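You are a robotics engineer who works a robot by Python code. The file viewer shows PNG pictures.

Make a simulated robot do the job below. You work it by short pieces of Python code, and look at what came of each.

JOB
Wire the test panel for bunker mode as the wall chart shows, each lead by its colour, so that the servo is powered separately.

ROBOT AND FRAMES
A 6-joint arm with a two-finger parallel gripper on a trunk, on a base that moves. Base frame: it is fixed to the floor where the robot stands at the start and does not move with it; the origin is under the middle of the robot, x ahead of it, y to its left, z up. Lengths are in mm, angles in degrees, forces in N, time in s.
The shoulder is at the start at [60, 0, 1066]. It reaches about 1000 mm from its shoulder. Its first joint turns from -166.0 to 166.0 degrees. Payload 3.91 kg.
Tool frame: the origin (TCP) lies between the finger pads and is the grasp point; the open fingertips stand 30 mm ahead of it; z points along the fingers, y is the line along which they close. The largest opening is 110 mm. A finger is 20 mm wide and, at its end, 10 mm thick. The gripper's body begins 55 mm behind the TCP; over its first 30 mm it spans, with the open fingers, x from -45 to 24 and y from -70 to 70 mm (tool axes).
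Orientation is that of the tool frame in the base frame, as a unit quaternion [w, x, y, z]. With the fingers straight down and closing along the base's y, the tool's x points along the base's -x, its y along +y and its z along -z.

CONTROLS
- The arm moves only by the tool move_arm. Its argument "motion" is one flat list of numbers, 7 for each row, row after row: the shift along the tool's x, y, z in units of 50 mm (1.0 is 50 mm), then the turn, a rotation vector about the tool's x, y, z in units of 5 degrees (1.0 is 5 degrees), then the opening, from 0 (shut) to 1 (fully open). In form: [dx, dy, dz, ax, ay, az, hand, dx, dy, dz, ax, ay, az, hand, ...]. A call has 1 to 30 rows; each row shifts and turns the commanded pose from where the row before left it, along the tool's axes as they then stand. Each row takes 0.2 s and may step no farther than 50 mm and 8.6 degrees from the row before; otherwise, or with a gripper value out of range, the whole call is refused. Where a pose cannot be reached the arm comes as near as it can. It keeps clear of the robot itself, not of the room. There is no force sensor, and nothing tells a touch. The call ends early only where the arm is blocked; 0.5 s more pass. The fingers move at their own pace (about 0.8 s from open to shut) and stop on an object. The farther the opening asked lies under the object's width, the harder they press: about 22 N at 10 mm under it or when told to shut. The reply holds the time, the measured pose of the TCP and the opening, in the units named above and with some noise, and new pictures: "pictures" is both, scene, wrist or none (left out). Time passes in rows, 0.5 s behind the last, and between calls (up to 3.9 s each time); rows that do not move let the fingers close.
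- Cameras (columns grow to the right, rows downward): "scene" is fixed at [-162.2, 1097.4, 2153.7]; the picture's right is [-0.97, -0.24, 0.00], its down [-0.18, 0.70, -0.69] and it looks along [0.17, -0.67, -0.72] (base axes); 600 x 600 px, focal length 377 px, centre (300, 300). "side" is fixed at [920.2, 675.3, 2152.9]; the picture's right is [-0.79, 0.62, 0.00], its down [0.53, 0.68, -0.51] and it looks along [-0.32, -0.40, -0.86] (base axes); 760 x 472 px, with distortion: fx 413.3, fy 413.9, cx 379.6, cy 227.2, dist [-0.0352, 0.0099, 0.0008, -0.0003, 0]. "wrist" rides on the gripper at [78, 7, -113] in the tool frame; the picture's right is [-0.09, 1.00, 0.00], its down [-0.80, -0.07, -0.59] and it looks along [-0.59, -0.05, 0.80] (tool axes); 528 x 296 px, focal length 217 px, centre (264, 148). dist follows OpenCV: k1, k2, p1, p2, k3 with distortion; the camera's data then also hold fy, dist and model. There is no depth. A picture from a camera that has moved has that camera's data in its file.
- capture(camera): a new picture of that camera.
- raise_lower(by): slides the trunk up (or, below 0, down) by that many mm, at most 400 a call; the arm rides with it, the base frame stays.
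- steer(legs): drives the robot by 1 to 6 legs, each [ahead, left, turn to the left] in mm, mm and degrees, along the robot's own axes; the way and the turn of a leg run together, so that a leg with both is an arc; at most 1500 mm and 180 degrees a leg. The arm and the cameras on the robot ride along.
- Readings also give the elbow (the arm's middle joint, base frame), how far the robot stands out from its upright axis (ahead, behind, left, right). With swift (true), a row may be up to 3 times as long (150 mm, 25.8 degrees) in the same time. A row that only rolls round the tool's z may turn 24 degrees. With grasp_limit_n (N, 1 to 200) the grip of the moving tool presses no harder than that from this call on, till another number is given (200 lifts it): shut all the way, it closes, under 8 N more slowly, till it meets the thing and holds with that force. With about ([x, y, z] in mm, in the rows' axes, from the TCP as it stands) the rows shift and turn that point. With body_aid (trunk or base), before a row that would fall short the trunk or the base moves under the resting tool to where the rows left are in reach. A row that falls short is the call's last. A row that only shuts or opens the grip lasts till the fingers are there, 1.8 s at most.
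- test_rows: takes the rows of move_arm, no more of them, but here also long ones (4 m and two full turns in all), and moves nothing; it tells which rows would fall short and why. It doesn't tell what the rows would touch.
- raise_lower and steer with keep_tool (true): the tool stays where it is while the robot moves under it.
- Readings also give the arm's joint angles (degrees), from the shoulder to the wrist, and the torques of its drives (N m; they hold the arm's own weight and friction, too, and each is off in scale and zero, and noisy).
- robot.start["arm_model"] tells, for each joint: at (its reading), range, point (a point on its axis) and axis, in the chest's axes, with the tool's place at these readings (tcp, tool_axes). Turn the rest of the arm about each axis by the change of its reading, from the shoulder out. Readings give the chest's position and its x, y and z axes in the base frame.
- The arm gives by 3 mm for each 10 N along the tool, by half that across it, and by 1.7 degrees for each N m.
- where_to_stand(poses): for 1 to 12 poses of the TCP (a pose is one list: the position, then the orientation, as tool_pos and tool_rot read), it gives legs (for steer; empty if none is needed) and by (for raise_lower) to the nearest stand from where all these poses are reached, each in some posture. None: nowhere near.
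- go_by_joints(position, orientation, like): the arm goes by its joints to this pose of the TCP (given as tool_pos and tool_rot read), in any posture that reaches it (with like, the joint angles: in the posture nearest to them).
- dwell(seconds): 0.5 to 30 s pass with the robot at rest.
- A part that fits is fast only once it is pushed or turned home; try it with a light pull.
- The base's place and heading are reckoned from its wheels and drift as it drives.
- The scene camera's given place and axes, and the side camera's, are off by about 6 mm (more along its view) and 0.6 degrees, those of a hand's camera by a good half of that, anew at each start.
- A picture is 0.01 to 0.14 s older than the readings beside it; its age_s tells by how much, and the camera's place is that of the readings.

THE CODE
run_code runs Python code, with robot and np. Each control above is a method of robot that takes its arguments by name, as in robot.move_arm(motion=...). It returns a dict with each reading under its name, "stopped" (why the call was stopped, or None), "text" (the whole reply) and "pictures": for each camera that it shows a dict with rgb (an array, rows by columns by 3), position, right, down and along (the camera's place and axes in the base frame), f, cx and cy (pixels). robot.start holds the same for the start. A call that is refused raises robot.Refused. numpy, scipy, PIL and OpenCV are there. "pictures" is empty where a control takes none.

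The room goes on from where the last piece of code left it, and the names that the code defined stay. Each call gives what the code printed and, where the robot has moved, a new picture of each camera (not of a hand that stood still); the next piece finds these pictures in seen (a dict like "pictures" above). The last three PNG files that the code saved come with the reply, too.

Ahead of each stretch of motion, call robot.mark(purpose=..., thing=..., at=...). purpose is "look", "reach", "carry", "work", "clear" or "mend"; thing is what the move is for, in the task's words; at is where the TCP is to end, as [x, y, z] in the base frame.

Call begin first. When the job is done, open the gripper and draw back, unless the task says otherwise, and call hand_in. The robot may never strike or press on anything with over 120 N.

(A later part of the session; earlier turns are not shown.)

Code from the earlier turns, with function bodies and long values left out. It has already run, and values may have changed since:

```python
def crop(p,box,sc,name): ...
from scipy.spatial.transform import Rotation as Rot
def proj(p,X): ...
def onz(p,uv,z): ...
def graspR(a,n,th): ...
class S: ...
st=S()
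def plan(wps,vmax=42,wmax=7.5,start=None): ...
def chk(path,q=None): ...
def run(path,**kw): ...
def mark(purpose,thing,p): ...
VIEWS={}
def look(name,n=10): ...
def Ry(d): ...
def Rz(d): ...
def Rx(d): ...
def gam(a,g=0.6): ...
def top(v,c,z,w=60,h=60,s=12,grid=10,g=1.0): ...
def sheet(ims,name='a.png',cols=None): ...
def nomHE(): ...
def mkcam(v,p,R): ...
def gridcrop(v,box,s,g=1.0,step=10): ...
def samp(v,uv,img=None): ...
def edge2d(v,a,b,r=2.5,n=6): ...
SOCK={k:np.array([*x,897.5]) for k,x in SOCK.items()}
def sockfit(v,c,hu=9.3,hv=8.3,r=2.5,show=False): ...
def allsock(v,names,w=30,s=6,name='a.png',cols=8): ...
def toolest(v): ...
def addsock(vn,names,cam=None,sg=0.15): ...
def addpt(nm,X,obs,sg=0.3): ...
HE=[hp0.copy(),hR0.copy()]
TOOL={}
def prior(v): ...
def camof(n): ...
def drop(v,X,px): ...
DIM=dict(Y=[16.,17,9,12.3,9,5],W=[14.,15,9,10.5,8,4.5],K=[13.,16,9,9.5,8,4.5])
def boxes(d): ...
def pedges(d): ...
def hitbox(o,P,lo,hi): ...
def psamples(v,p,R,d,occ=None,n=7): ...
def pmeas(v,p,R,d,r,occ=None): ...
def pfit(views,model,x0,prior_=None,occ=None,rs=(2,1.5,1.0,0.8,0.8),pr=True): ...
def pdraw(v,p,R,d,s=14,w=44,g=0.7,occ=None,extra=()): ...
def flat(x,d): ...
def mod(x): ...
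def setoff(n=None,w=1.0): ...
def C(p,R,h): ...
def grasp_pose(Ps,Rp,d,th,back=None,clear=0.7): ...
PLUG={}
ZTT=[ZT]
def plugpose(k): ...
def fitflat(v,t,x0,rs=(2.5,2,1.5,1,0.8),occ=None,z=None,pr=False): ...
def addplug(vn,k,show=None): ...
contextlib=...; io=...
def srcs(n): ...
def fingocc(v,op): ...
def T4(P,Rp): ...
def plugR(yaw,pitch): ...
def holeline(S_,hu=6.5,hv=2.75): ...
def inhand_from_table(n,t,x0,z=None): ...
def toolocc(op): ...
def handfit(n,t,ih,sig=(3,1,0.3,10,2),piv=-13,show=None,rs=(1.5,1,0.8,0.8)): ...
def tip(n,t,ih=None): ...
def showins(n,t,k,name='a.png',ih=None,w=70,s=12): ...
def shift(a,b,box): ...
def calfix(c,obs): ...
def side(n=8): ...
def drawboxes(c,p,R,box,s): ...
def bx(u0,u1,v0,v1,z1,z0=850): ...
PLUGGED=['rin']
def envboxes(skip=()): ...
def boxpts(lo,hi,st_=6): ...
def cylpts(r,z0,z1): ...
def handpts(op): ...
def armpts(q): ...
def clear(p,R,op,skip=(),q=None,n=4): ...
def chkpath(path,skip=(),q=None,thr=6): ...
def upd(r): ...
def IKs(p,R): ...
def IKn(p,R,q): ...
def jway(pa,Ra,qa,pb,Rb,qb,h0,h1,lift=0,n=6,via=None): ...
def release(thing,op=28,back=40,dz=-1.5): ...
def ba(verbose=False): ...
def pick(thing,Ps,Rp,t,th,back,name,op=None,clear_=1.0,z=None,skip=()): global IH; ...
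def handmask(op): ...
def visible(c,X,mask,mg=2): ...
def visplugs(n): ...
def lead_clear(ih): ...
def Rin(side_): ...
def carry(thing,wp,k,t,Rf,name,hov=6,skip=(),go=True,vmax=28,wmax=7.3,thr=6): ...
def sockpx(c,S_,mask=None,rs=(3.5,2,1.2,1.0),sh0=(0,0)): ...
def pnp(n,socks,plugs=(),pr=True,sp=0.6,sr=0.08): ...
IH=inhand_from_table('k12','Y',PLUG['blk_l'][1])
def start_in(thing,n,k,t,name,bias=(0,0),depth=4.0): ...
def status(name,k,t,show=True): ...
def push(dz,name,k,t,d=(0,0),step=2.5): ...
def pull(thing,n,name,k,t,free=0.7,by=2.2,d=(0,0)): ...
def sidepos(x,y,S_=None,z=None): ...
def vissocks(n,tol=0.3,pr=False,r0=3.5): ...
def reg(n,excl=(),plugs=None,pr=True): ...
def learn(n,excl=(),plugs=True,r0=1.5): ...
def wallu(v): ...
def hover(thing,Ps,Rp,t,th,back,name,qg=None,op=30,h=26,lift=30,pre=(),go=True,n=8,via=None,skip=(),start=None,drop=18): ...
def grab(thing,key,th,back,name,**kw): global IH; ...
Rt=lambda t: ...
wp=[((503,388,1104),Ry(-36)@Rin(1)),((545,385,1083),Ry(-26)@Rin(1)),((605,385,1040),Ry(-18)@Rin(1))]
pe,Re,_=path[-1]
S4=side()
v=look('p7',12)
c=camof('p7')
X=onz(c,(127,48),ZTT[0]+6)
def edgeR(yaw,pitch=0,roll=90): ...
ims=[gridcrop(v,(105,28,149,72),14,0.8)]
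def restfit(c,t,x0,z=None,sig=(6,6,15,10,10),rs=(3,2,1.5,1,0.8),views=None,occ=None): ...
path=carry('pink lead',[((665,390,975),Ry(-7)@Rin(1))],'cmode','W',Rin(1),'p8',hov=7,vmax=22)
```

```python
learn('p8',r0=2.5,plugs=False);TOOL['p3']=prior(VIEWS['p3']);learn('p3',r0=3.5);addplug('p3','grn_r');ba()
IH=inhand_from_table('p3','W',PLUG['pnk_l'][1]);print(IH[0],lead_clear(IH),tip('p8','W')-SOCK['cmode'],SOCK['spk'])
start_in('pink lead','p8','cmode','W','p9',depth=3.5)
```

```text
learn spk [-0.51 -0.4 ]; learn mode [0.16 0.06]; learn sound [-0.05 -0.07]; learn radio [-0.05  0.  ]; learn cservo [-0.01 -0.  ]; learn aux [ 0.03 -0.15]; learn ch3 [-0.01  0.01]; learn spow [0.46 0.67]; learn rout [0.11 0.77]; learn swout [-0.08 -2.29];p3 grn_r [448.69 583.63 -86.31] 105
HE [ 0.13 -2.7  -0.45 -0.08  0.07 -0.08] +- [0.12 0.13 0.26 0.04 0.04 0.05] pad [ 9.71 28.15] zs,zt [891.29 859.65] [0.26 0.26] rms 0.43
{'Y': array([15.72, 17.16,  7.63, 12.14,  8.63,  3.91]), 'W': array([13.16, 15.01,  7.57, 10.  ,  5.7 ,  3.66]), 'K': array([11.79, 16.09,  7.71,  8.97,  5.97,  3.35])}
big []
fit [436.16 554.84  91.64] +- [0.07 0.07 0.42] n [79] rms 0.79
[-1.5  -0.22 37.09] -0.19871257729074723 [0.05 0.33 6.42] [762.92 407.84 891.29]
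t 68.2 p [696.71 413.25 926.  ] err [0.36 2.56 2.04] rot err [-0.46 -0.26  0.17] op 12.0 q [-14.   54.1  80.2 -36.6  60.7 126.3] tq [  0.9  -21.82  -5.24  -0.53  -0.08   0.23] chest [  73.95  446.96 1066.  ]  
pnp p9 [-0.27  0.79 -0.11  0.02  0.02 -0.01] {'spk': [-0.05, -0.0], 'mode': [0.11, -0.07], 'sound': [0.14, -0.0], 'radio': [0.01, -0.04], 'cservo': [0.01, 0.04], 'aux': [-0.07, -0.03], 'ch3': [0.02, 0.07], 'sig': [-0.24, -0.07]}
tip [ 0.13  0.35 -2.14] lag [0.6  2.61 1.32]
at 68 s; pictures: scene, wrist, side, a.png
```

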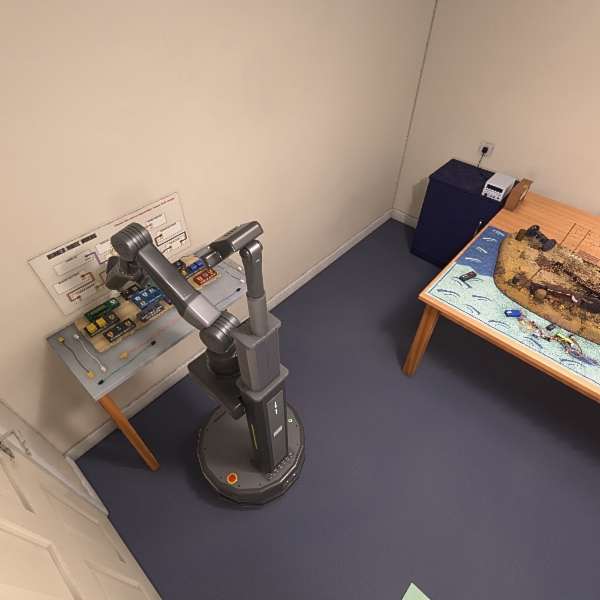

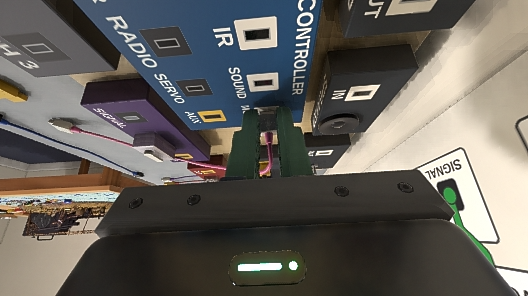

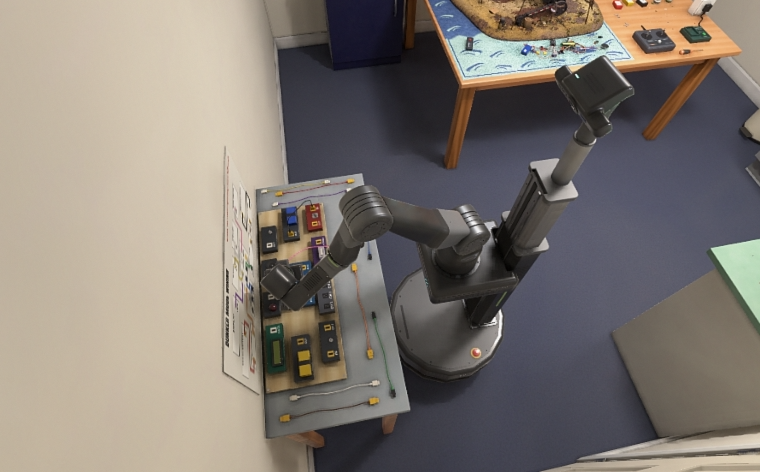

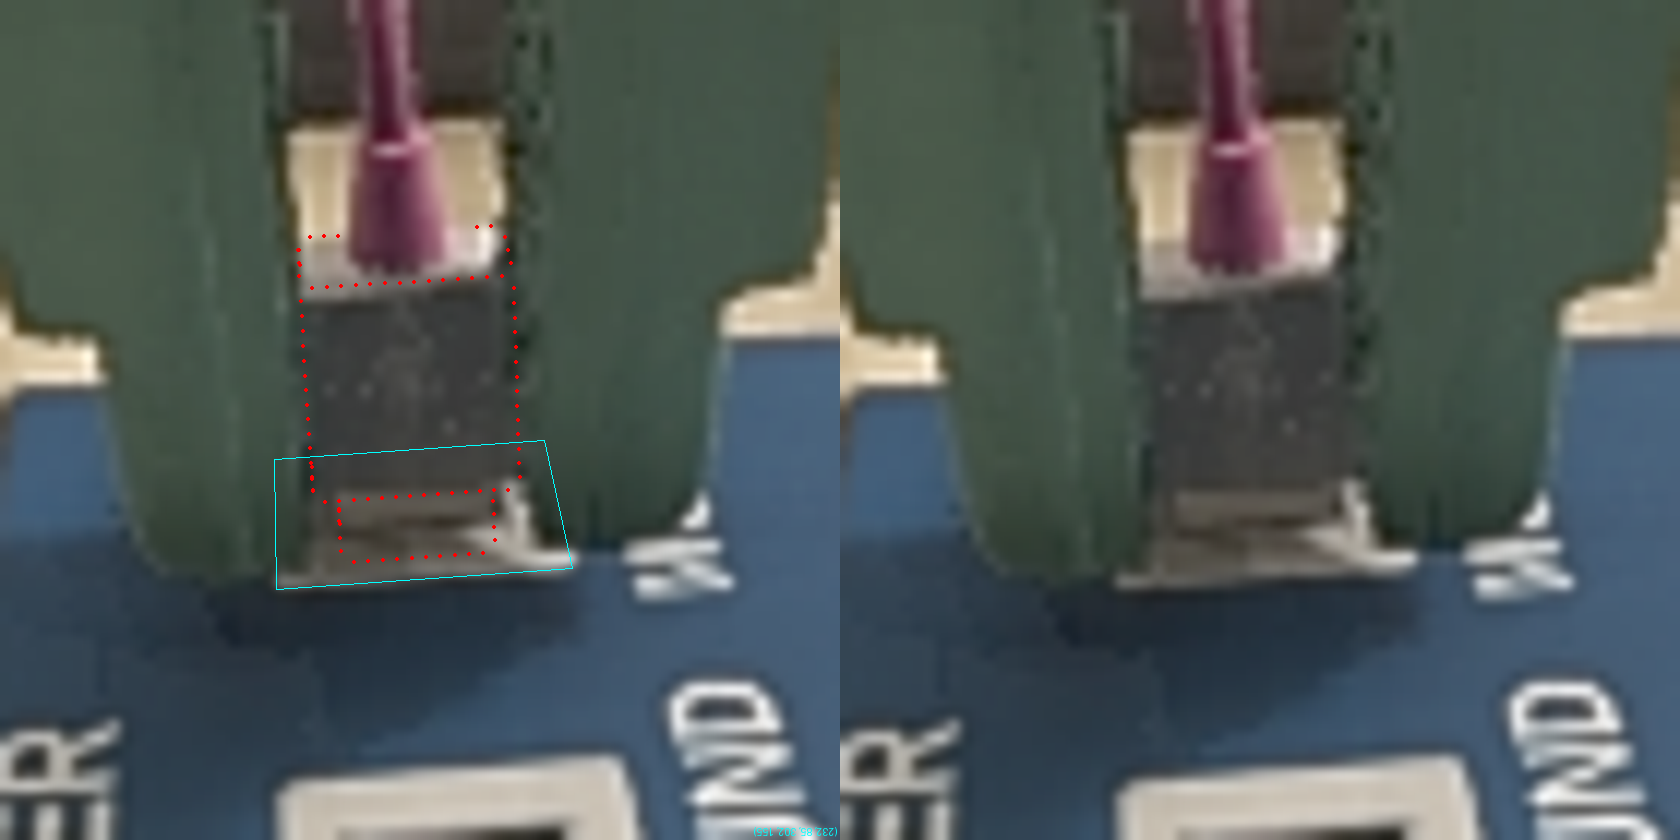

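```python
push(8.5,'p10','cmode','W',d=(0,-0.6));print('plug in hand',shift('p9','p10',(260,127,278,145)))
```

```text
t 69.2 p [696.72 413.02 922.5 ] err [0.37 2.94 7.04] rot err [-0.32 -0.52  0.08] op 12.0 q [-14.   54.5  80.3 -37.   60.2 126.8] tq [  2.4  -16.19  -2.8    0.43  -0.98   0.22] chest [  73.41  447.35 1066.4 ]  
pnp p10 [ 0.07  0.86 -0.66 -0.03  0.04  0.04] {'spk': [-0.03, -0.08], 'mode': [0.2, 0.04], 'sound': [0.1, -0.08], 'radio': [-0.05, -0.11], 'cservo': [-0.03, -0.0], 'aux': [-0.06, -0.0], 'ch3': [0.11, 0.12], 'sig': [-0.16, 0.01], 'rout': [-0.08, 0.09]}
tip [-0.1   0.32 -5.61] lag [0.24 3.18 6.35]
plug in hand (array([0.  , 0.12]), 0.96)
at 69 s; pictures: scene, wrist, side, a.png
```

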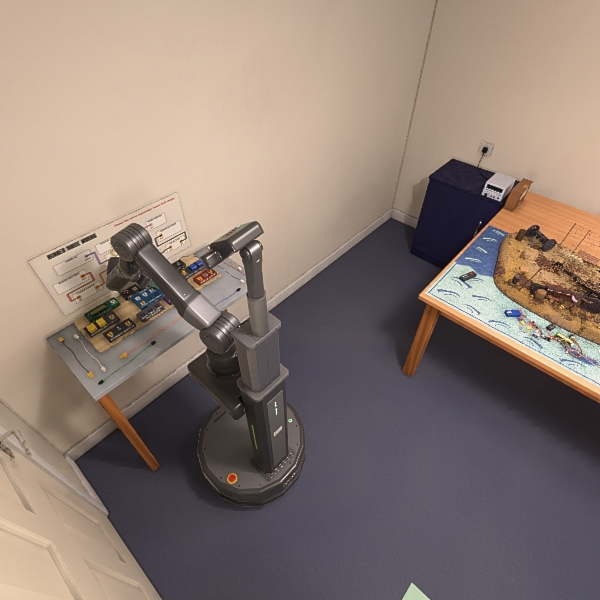

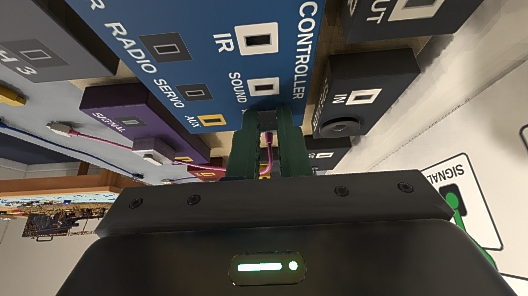

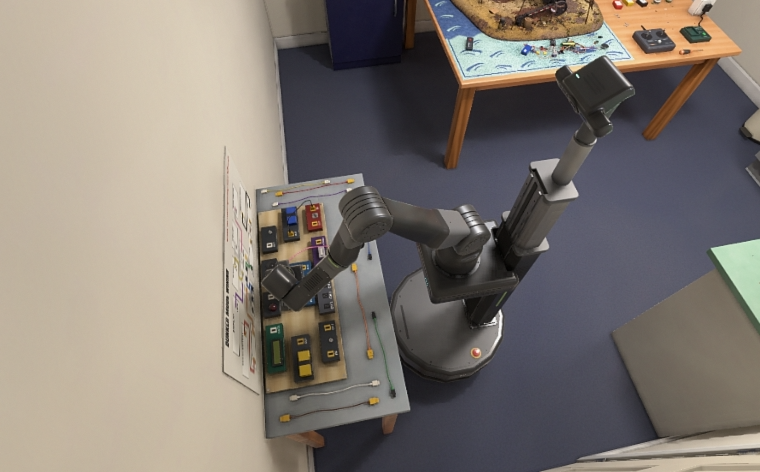

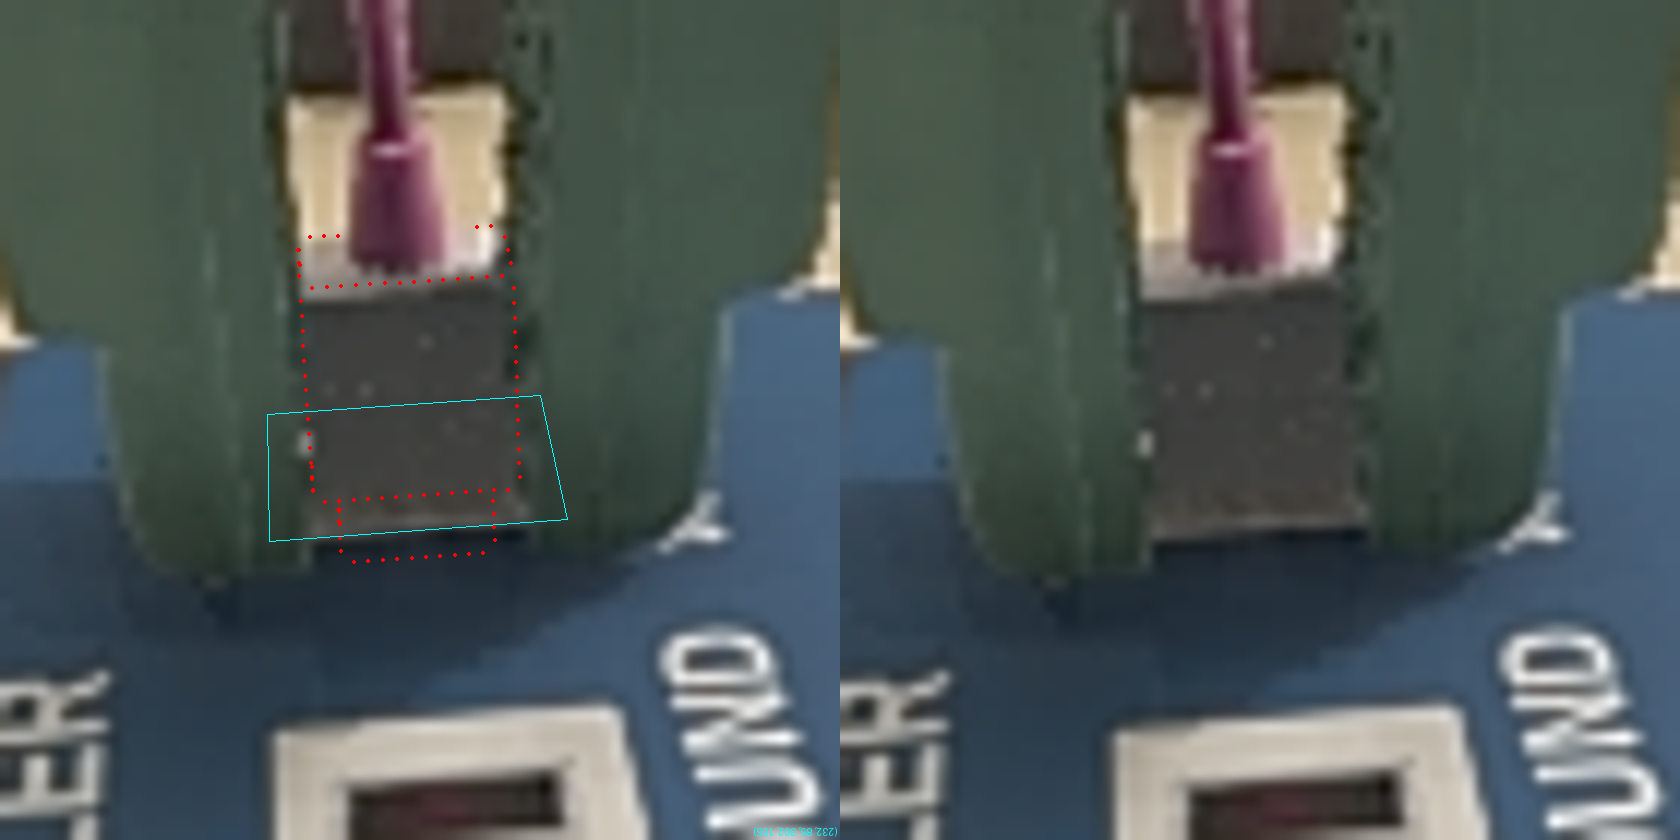

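```python
pull('pink lead','p10','p11','cmode','W',free=0.0,by=2.0,d=(0,0.7))
```

```text
t 69.8 p [696.9  412.89 922.6 ] err [ 0.55  2.11 -1.21] rot err [-0.07 -0.11  0.06] op 12.0 q [-14.   54.3  80.2 -36.5  60.4 126.3] tq [  1.37 -25.45  -6.37  -1.08   0.22   0.2 ] chest [  74.49  446.79 1065.9 ]  
pnp p11 [-0.46  0.15 -0.75 -0.11 -0.02 -0.01] {'spk': [-0.11, 0.01], 'mode': [0.12, 0.09], 'sound': [0.03, -0.02], 'radio': [0.0, -0.12], 'cservo': [-0.07, 0.01], 'aux': [-0.03, 0.05], 'ch3': [0.14, -0.02], 'sig': [-0.17, -0.04], 'rout': [0.0, 0.16]}
tip [-0.08  0.41 -5.62] lag [ 0.44  2.42 -1.93]
panel (array([ 0.  , -0.25]), 0.99) plug (array([0., 0.]), 1.0)
at 70 s; pictures: scene, wrist, side
```

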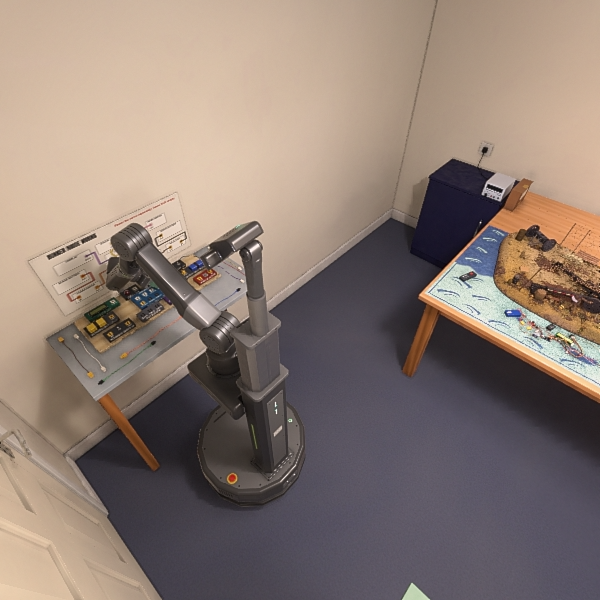

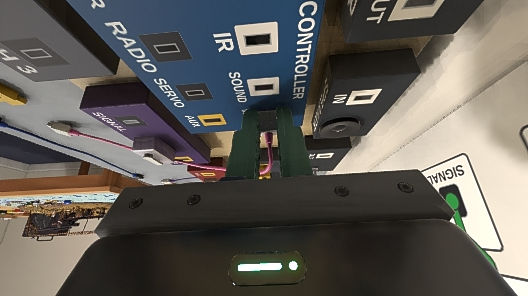

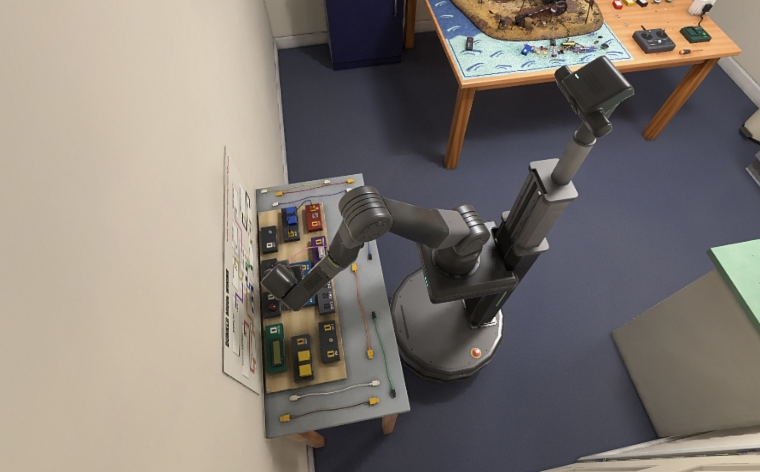

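```python
PLUGGED.append('cmode');c=camof('p11');X=onz(c,(62,127),ZTT[0]+4);print(X)
x,m=restfit(c,'W',[483,352,172,0,0]);sheet([pdraw(c,*m),pdraw(camof('p7'),*restfit(camof('p7'),'W',[482,352,172,2,0])[1])])
Ps=np.array([x[0],x[1],ZTT[0]+3.8]);Rp=Rz(x[2])
for th in(45,42,40,38,36):
    pg,Rg=grasp_pose(Ps,Rp,DIM['W'],th,back=13.5);s_=IKs(pg,Rg);print(th,clear(pg,Rg,24,q=s_[0]),[x.round() for x in s_])
```

```text
[474.45 352.88 863.65]
fit [484.27 355.5  143.11   4.44  10.93] +- [0.31 0.26 3.65 1.69 1.03] n [51] rms 0.96
fit [484.17 350.92 184.25   5.63  17.19] +- [0.21 0.22 1.58 1.46 2.57] n [42] rms 1.05
45 [(0.8, 'fing', 'table'), (5.2, 'motor', 'srv'), (9.5, 'body', 'horn'), (12.3, 'motor', 'horn')] [array([14., 56., 82., 16., 85., 15.])]
42 [(0.8, 'fing', 'table'), (9.6, 'motor', 'srv'), (12.4, 'motor', 'horn'), (12.8, 'body', 'horn')] [array([13., 55., 83., 15., 82., 15.])]
40 [(0.8, 'fing', 'table'), (12.4, 'motor', 'horn'), (12.5, 'motor', 'srv'), (15.0, 'body', 'horn')] [array([13., 54., 85., 15., 80., 15.])]
38 [(0.8, 'fing', 'table'), (12.9, 'motor', 'horn'), (15.3, 'motor', 'srv'), (17.0, 'body', 'horn')] [array([13., 53., 86., 14., 77., 15.])]
36 [(0.8, 'fing', 'table'), (12.7, 'motor', 'horn'), (18.1, 'motor', 'srv'), (19.0, 'body', 'horn')] [array([12., 52., 87., 14., 75., 16.])]
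at 70 s; pictures: a.png
```

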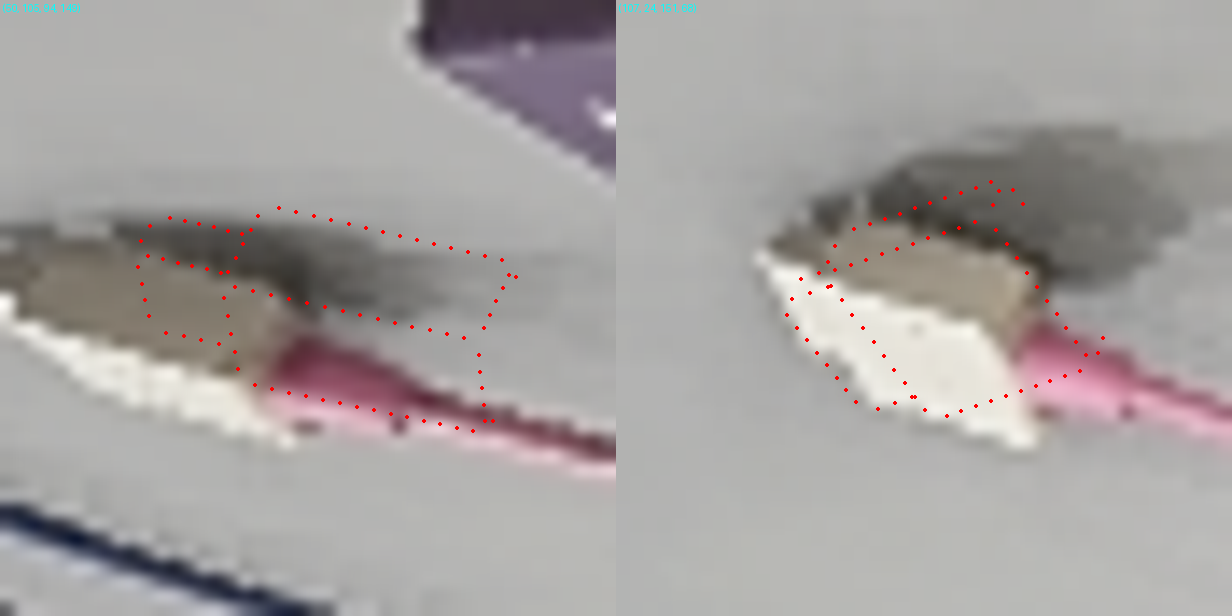

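```python
def score(c,m,occ=None):
    ms=pmeas(c,*m,0.8,occ);n=len(psamples(c,*m,occ))
    if not ms:return 0
    p,R,d=m;ed=pedges(d);P=proj(c,np.array([ed[q[0]][0]+q[1]*(ed[q[0]][1]-ed[q[0]][0]) for q in ms])@R.T+p);e=((P-np.array([q[2] for q in ms]))*np.array([q[3] for q in ms])).sum(1)
    return float((np.array([q[4] for q in ms])*np.exp(-0.5*(e/0.4)**2)).sum()/n)
def quiet(f,*a,**k):
    with contextlib.redirect_stdout(io.StringIO()):return f(*a,**k)
def findplug(c,t,px,yaws,rolls=(0,),pitches=(0,12),z=None,occ=None):
    z=ZTT[0] if z is None else z;out=[];d=DIM[t]
    for ro in rolls:
        for pi_ in pitches:
            for y in yaws:
                X=onz(c,px,z+(4 if ro==0 else 6.5)+pi_*0.1);s_=X+Rz(y)[:,0]*(d[1]-d[4])/2
                try:x,m=quiet(restfit,c,t,[s_[0],s_[1],y,pi_,ro],z,occ=occ);out.append((score(c,m,occ),x,m))
                except Exception as e:pass
    out.sort(key=lambda o:-o[0])
    for o in out[:3]:print(round(o[0],2),o[1])
    return out[0][1:]
x,m=findplug(c,'W',(60,126.5),(160,170,180,190));x7,m7=findplug(camof('p7'),'W',(127.5,47),(160,170,180,190))
sheet([pdraw(c,*m),pdraw(camof('p7'),*m7)])
```

```text
0.68 [473.63 356.98 177.68  17.74 -10.82]
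0.67 [472.31 356.58 189.82  19.82  -6.38]
0.66 [473.64 357.   177.49  17.85 -10.8 ]
0.8 [483.32 353.17 160.09  31.17  -5.55]
0.8 [483.31 353.15 160.23  31.25  -5.47]
0.79 [483.31 353.17 160.23  31.27  -5.43]
at 70 s; pictures: a.png
```

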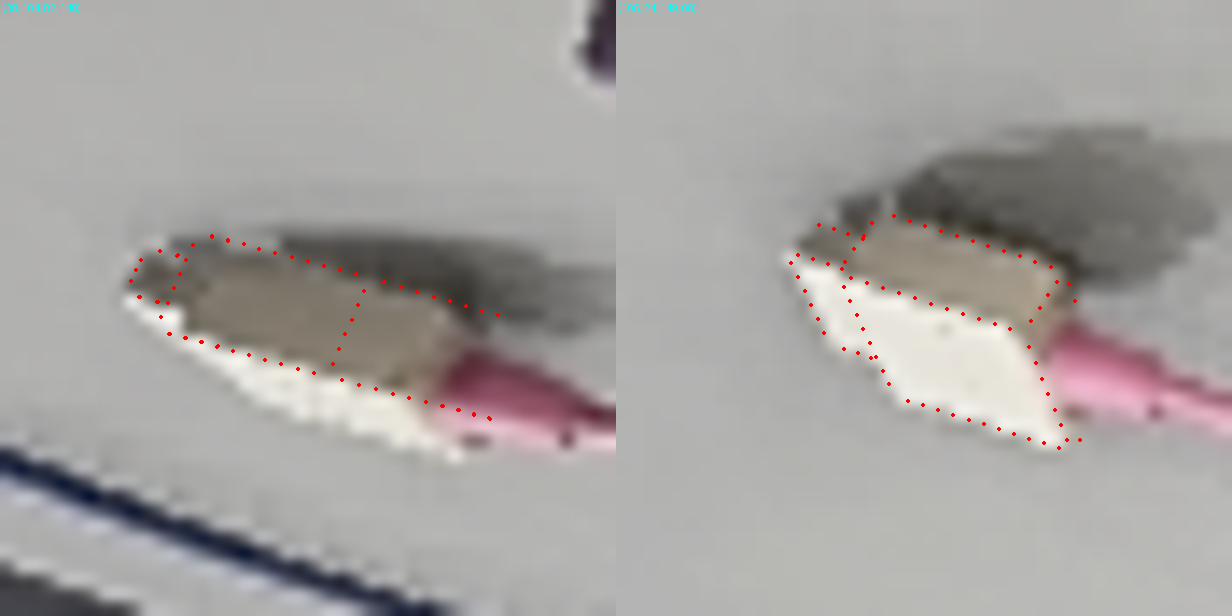

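```python
def depart(thing,op=24,back=38,dz=-1.8,k=None):
    pre,ret=release(thing,op,back,dz);path1=pre+plan([ret],vmax=20,start=pre[-1]);chkpath(path1,skip=[k],thr=0);run(path1)
depart('pink lead',k='cmode')
st.dp=np.array([0.8,1.2,0.5]);st.dr=np.radians([-0.15,-0.15,0.15])
Ps=np.array([477,354,ZTT[0]+4.5]);Rp=Rz(162)
path=hover('pink lead',Ps,Rp,'W',42,13.5,'p12',op=28,h=30,lift=62,via=[-25,20,70])
sheet([gridcrop(VIEWS['p12'],(230,85,310,165),10)])
```

```text
rows 4 qmin [-16.  52.  78. -36.  60. 125.] qmax [-14.  55.  80. -34.  65. 126.] end [-16.  52.  78. -34.  65. 125.] maxstep 2.0 OK
t 71.4 p [697.82 432.73 955.5 ] err [0.61 1.68 1.36] rot err [-0.04 -0.27  0.11] op 24.2 q [-16.   51.7  78.7 -34.5  64.5 125. ] tq [  1.25 -24.65  -6.86  -1.03   0.4    0.16] chest [  74.53  446.92 1066.2 ]  
postures [array([ 8., 52., 85.,  6., 85.,  6.])] grasp clearance [(-0.2, 'motor', 'horn'), (1.5, 'fing', 'table'), (10.3, 'motor', 'srv'), (17.3, 'body', 'horn')]
rows 15 qmin [-16.  41.  79. -31.  67.   6.] qmax [  8.  52.  85.   6.  88. 119.] end [ 8. 52. 85.  6. 85.  6.] maxstep 9.0 OK
every row is in reach
t 75.0 p [501.98 344.43 920.  ] err [ 0.92 -0.3   0.45] rot err [-0.24 -0.02  0.17] op 27.6 q [ 7.7 51.6 84.6  6.1 85.4  6.4] tq [  0.86 -24.    -4.3   -0.71   0.64   0.33] chest [  75.19  445.46 1066.1 ]  
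reg plugs ['blu_r', 'org_r', 'blu_l']
pnp p12 [-1.09  0.57  0.59 -0.04  0.02  0.06] {'ch2': [-0.08, -0.07], 'ch3': [0.08, -0.04]}
at 75 s; pictures: scene, wrist, side, a.png
```

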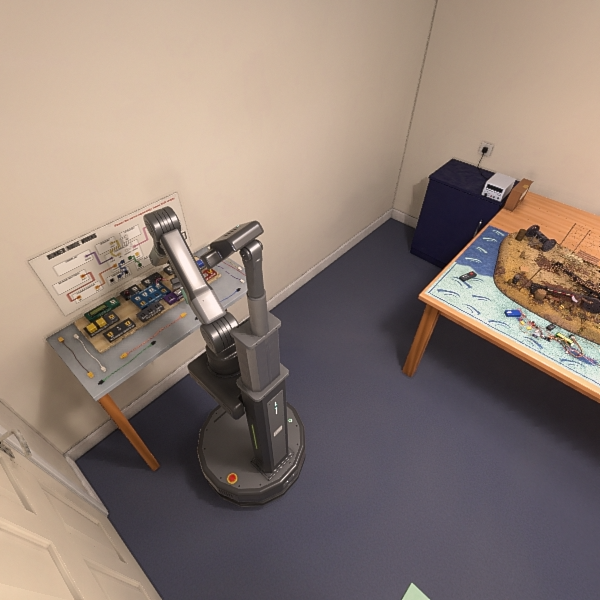

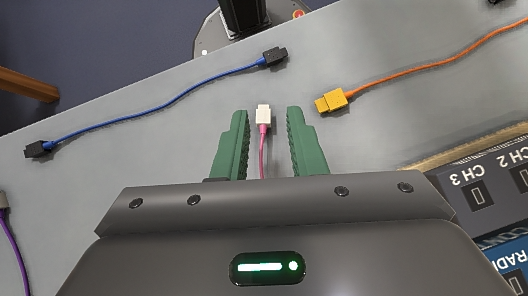

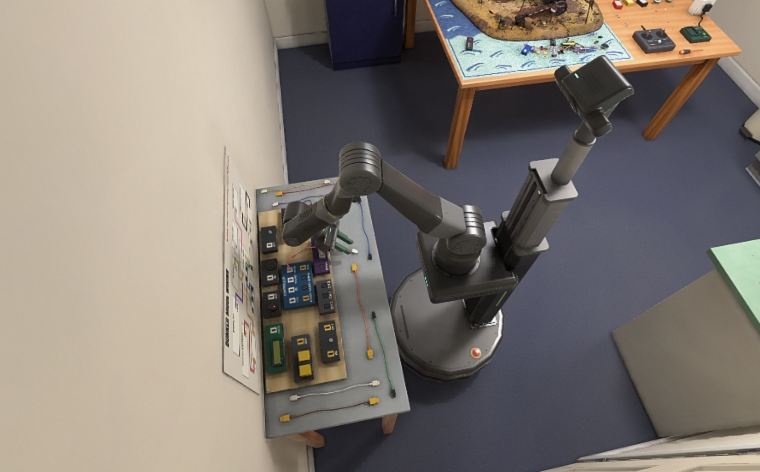

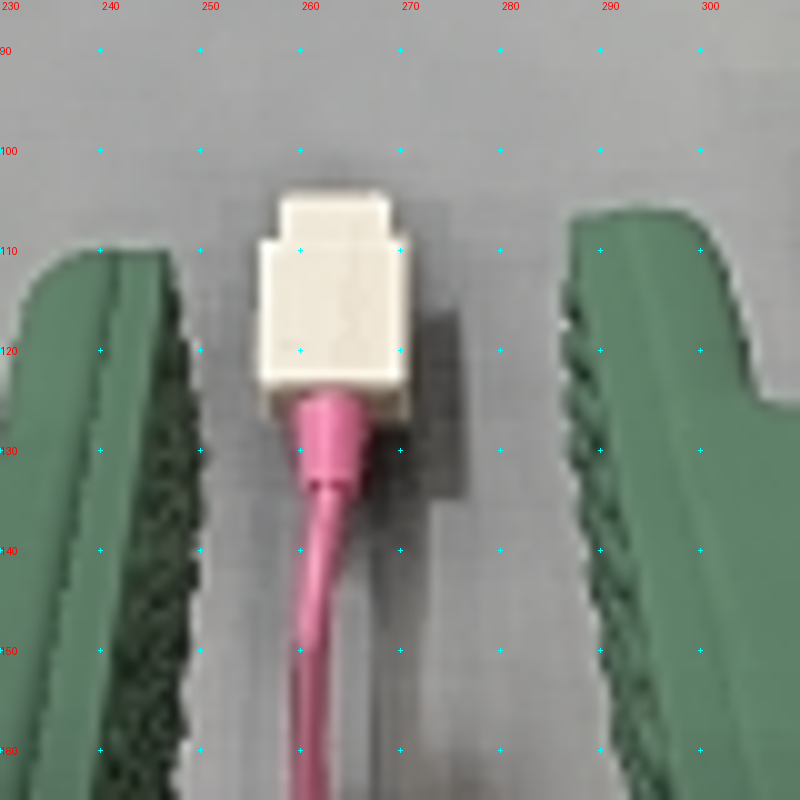

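```python
c=camof('p12');x,m=findplug(c,'W',(263.3,115.5),(158,165),pitches=(5,19))
x2,m2=restfit(c,'W',x,views=[c,camof('p11')]);sheet([pdraw(c,*m),pdraw(c,*m2),pdraw(camof('p11'),*m2)])
```

```text
0.81 [466.49 352.1  159.34  17.18   1.8 ]
0.81 [466.49 352.1  159.32  17.16   1.87]
0.81 [466.5  352.1  159.35  17.23   1.84]
fit [466.54 352.14 158.9   13.87   0.33] +- [0.07 0.06 0.43 0.43 0.5 ] n [79, 75] rms 0.75
at 75 s; pictures: a.png
```

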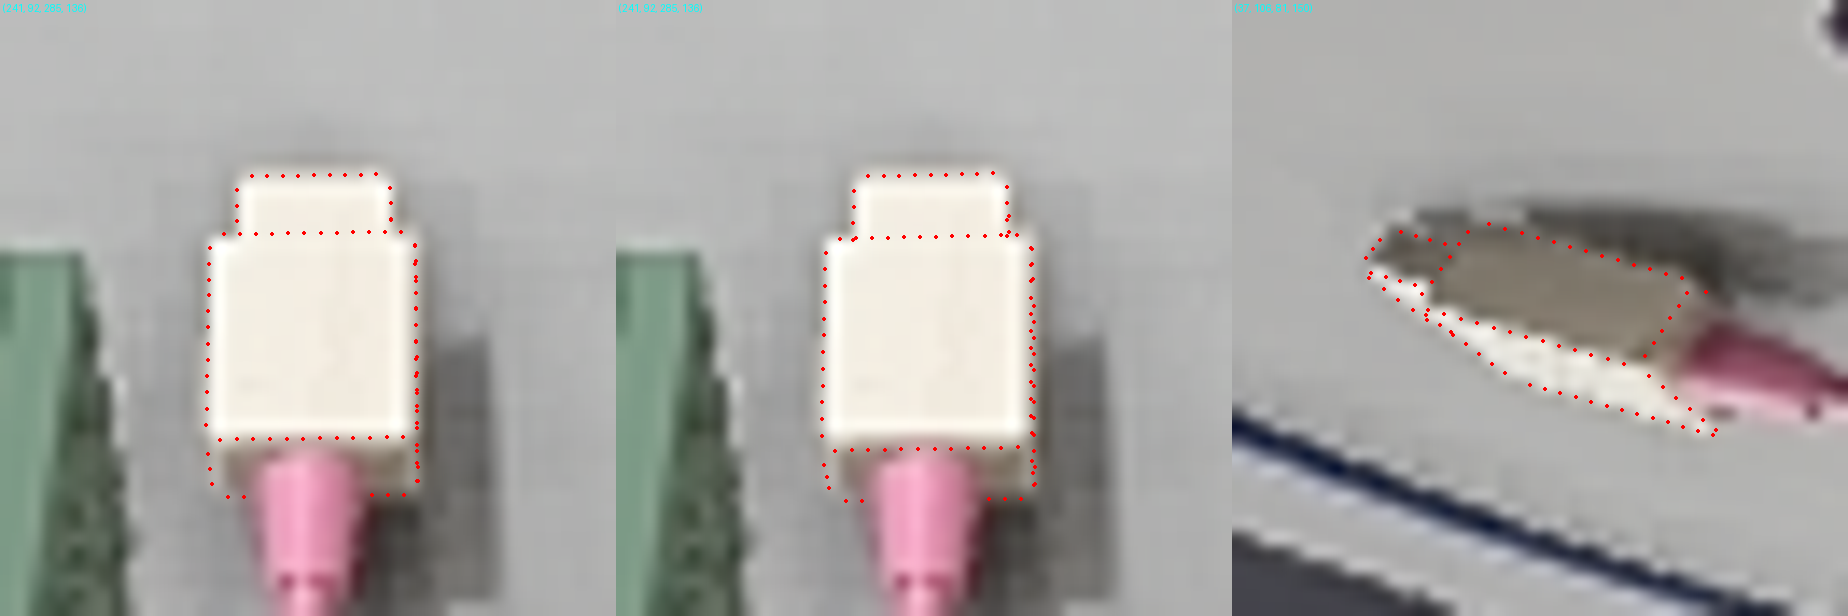

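```python
def grasp_rest(m,tilt,gap=1.5,z=None,cz=1.0):
    """tool pose for a plug that rests tipped: lower pad corner cz over the support, leading corner gap behind the shoulder"""
    p,Rp,d=m;z=ZTT[0] if z is None else z;a=Rp[:,0];ah=np.r_[a[:2],0];ah/=np.linalg.norm(ah);R=graspR(ah,[0,0,1],tilt)
    C0=np.r_[p[:2],z+cz];lead=C0+20*R[:,0];s_=((lead-p)@a+gap)/(ah@a);C0=C0-s_*ah
    loc=Rp.T@(C0-p);print('corner in plug frame',loc)
    return C0-R@np.array([-10,0,30]),R
def grab_rest(thing,m,x,t,tilt,name,gap=1.5,z=None,cz=1.0,op=None,skip=(),w=None):
    global IH
    d=DIM[t];w=w or d[0];op=op or w+10;pg,Rg=grasp_rest(m,tilt,gap,z,cz);c=C(pg,Rg,op)
    path=plan([(c[0]+[0,0,9],c[1],c[2]),c],vmax=12,wmax=4)+[c,(c[0],c[1],0.0)];print('grasp clearance',clear(pg,Rg,op,skip));chk(path)
    mark('reach',thing,pg);run(path);look(name,16);p,R=reg(name);print('true-target',p-pg)
    return fit_held(name,t,x,z,w)
def fit_held(name,t,x,z=None,w=None):
    global IH
    p,R=TOOL[name];c=camof(name);occ=fingocc(name,w or DIM[t][0]);out=[]
    for pi_ in{0.,x[3],x[3]/2}:
        for s_ in(0,2):
            x0=np.array(x,float);x0[3]=pi_;x0[:2]+=s_*Rz(x0[2])[:2,0];x0[4]=round(x0[4]/90)*90
            xx,m=quiet(restfit,c,t,x0,z,sig=(4,4,5,10,1.5),rs=(2,1.5,1,0.8),occ=occ);out.append((score(c,m,occ),xx,m))
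    out.sort(key=lambda o:-o[0]);print([(round(o[0],2),o[1].round(1).tolist()) for o in out]);_,xx,m=out[0]
    IH=[R.T@(m[0]-p),R.T@m[1]];print(IH[0],Rot.from_matrix(IH[1]).as_euler('yxz',degrees=True),'finger over shoulder',lead_clear(IH));sheet([pdraw(c,*m,occ=occ)]);return xx
setoff('p12');st.dp+=[0,0.5,-0.3]
x=np.array([466.5,352.1,159.2,16,0]);m=(m2[0],edgeR(*x[2:]),DIM['W'])
xh=grab_rest('pink lead',m,x,'W',42,'p13',gap=1.0)
```

```text
offset [0.97 0.63 0.33] [-0.27  0.02  0.28]
corner in plug frame [-11.6   -0.    -6.15]
grasp clearance [(1.0, 'fing', 'table'), (5.4, 'motor', 'horn'), (10.2, 'motor', 'srv'), (22.1, 'body', 'horn')]
rows 5 qmin [ 9. 52. 86.  7. 81.  6.] qmax [ 9. 54. 86.  8. 84.  7.] end [ 9. 54. 86.  8. 81.  7.] maxstep 2.0 OK
t 76.7 p [489.3  341.45 889.8 ] err [-0.09 -0.51  0.2 ] rot err [-0.07  0.17  0.47] op 12.2 q [ 9.1 54.2 86.3  7.3 81.1  6.7] tq [  1.28 -23.62  -4.16  -0.56   0.75   0.23] chest [  75.24  445.38 1066.1 ]  
reg plugs ['org_r', 'blu_l']
pnp p13 [ 0.28  0.63  0.72  0.01 -0.   -0.01] {}
true-target [ 0.07 -0.36  0.47]
[(0.75, [466.2, 351.9, 157.7, 17.7, -0.4]), (0.75, [466.2, 351.9, 157.5, 17.6, -0.5]), (0.75, [466.2, 351.9, 157.5, 17.6, -0.5]), (0.75, [466.2, 351.9, 157.6, 17.7, -0.4]), (0.56, [466.9, 351.7, 156.8, -8.1, 0.2]), (0.51, [463.5, 353.1, 156.7, -3.7, 0.2])]
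[ 1.16 -0.03 37.23] [-120.13    1.18 -179.02] finger over shoulder 1.817028259716598
at 77 s; pictures: scene, wrist, side, a.png
```

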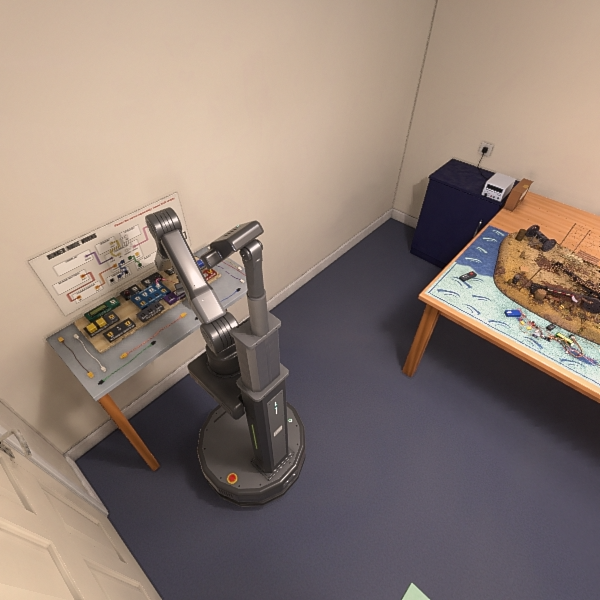

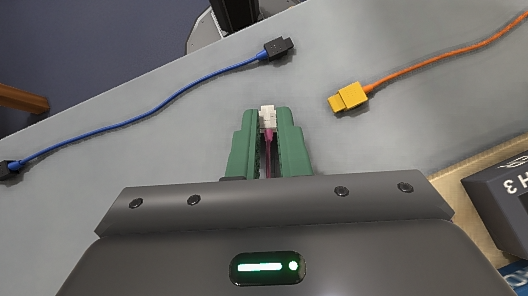

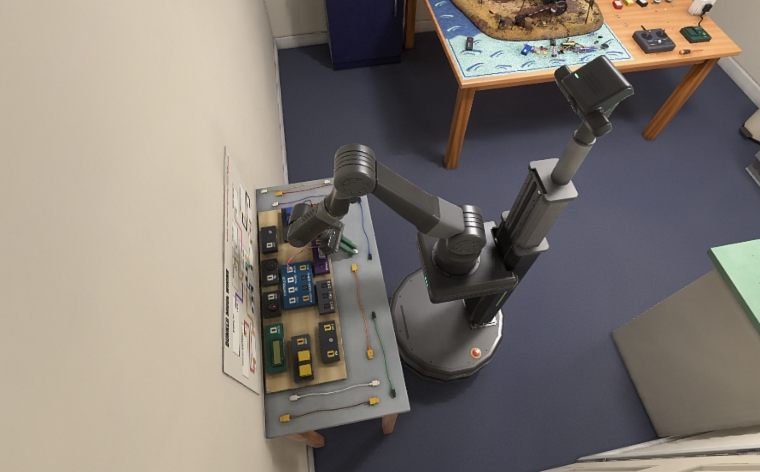

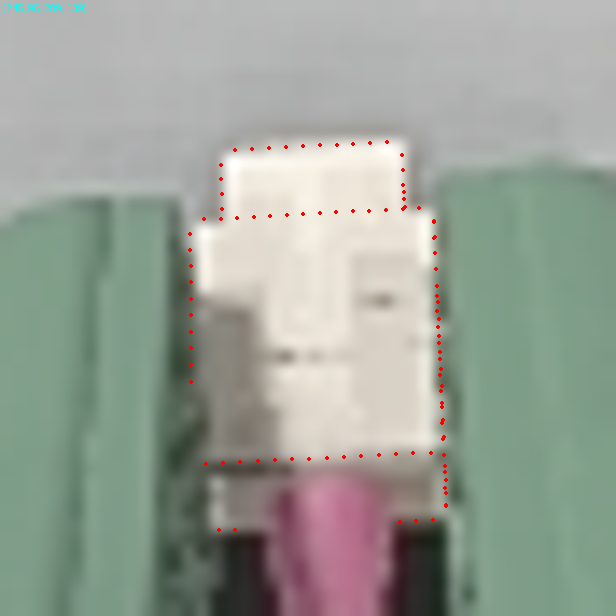

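```python
st.dp=np.array([0.5,2.2,0.2]);st.dr=np.radians([-0.22,-0.2,0.2])
wp=[((468,353,890),plugR(156,20)),((535,405,930),plugR(135,42)),((635,458,950),plugR(105,72))]
path=carry('pink lead',wp,'ir','W',Rin(1),'p14',hov=7)
handfit('p14','W',IH)
```

```text
rows 17 qmin [-20.  36.  76. -30.  54.   8.] qmax [ 10.  54.  92.  12.  82. 126.] end [-20.  54.  76. -30.  66. 126.] maxstep 12.0 OK
every row is in reach
t 80.5 p [696.08 480.47 936.4 ] err [-0.95  0.66 -0.17] rot err [-0.29 -0.06  0.05] op 12.2 q [-20.2  53.9  76.2 -30.7  65.8 126.2] tq [  0.83 -25.89  -6.49  -1.05   0.35   0.22] chest [  75.42  447.17 1066.6 ]  
reg plugs ['org_r']
pnp p14 [ 0.39  0.68 -0.7  -0.05  0.06  0.  ] {'sens': [0.07, -0.12], 'spk': [0.09, 0.08], 'lcd': [0.27, -0.1], 'cpow': [-0.11, -0.17], 'radio': [-0.11, -0.07], 'cservo': [-0.11, 0.01], 'ch1': [0.44, 0.19], 'ch2': [-0.27, -0.18], 'ch3': [-0.1, 0.08], 'sig': [-0.25, 0.08]}
tip [-0.64 -0.71  5.74]
p14 cam [ 0.18 -0.42  0.45  0.01 -0.09 -0.05] read [-0.96 -0.94  0.95  0.1  -0.02  0.04] 
    fk [-0.27 -0.53  3.03  0.04 -0.21  0.12] cmd [-0.02 -1.6   1.12  0.39  0.04 -0.01]
fit [-0.6   0.02 -0.14 -3.44  0.53] +- [0.22 0.09 0.34 0.72 0.58] n [51] rms 0.7
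at 81 s; pictures: scene, wrist, side, a.png
```

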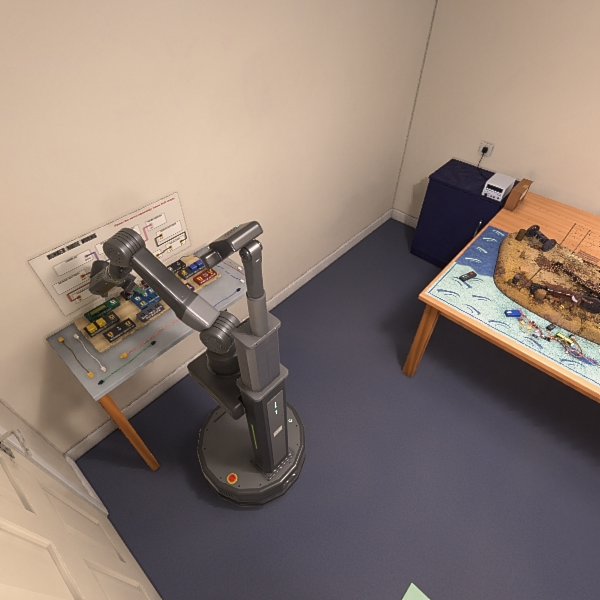

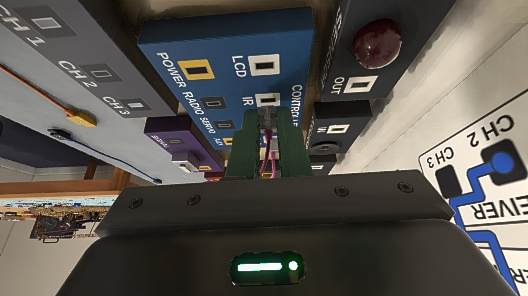

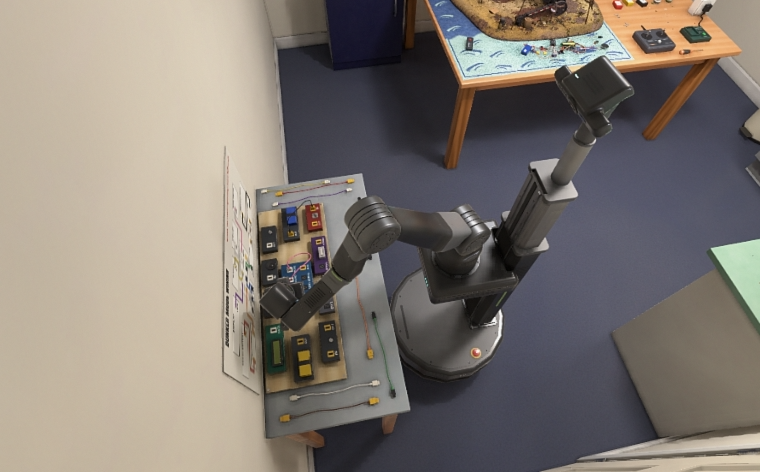

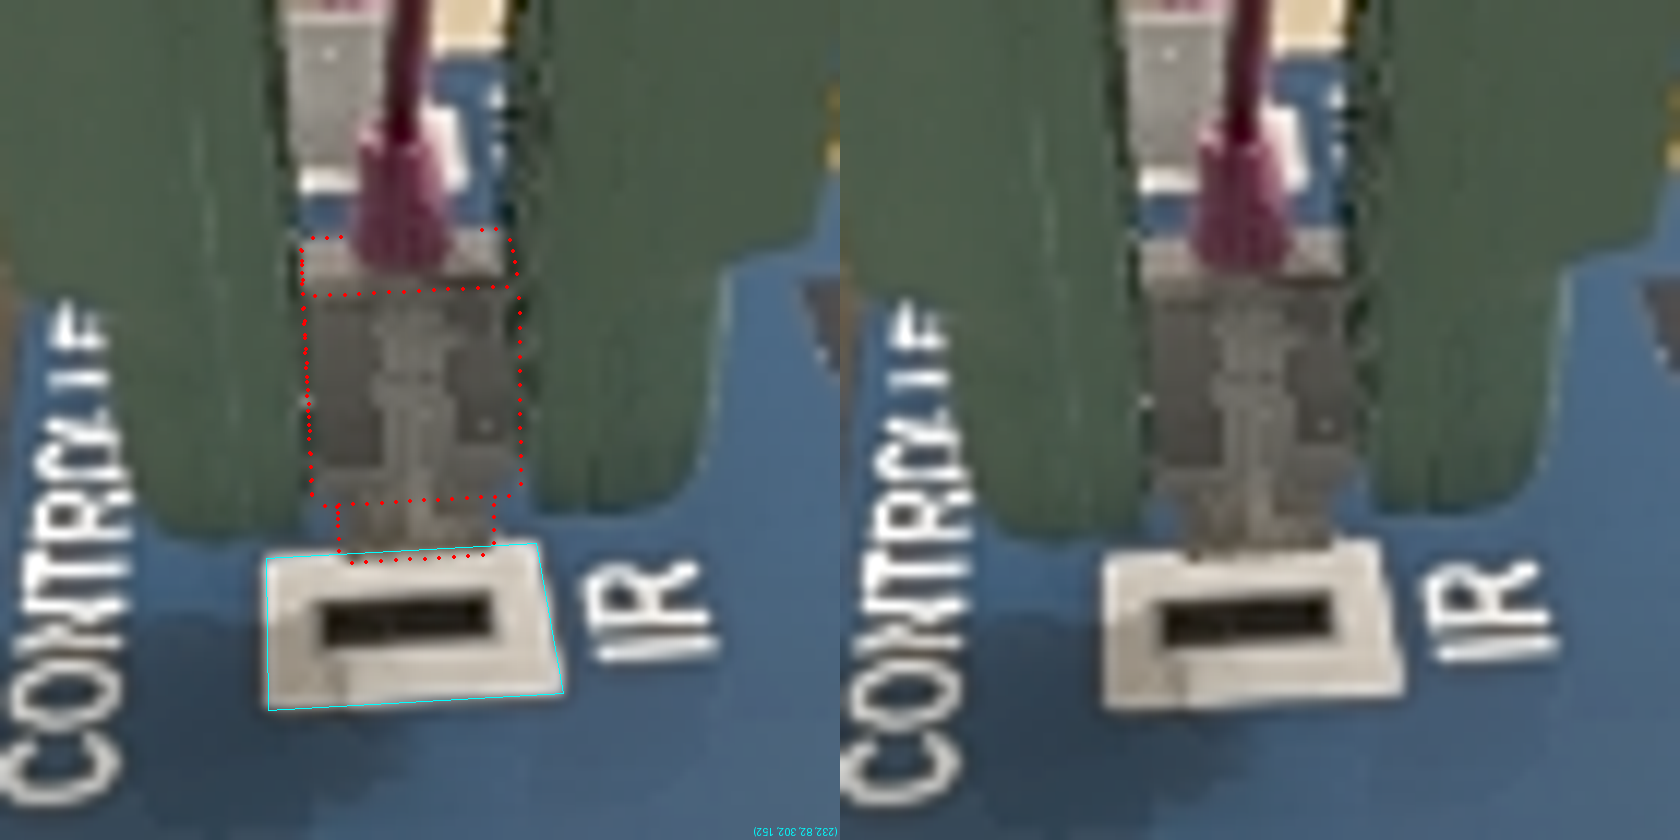

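```python
start_in('pink lead','p14','ir','W','p15',depth=5.2,bias=(0,-0.1))
```

```text
t 81.9 p [698.38 481.91 927.9 ] err [0.7  1.49 2.27] rot err [-0.62 -0.12  0.14] op 12.2 q [-20.3  55.   76.  -31.1  65.3 126.8] tq [  1.39 -22.18  -5.65  -0.42  -0.44   0.22] chest [  74.53  446.92 1065.3 ]  
reg plugs ['org_r']
pnp p15 [-0.07  0.33 -0.23 -0.05  0.03 -0.02] {'sens': [0.03, -0.04], 'spk': [0.04, 0.07], 'lcd': [0.29, -0.06], 'cpow': [-0.08, -0.06], 'radio': [-0.07, -0.05], 'cservo': [-0.13, 0.07], 'ch1': [0.34, 0.14], 'ch2': [-0.29, -0.17], 'ch3': [-0.12, 0.06], 'sig': [-0.5, -0.28], 'spow': [0.25, 0.18]}
tip [ 0.37 -0.19 -2.3 ] lag [0.34 1.71 1.69]
at 82 s; pictures: scene, wrist, side, a.png
```

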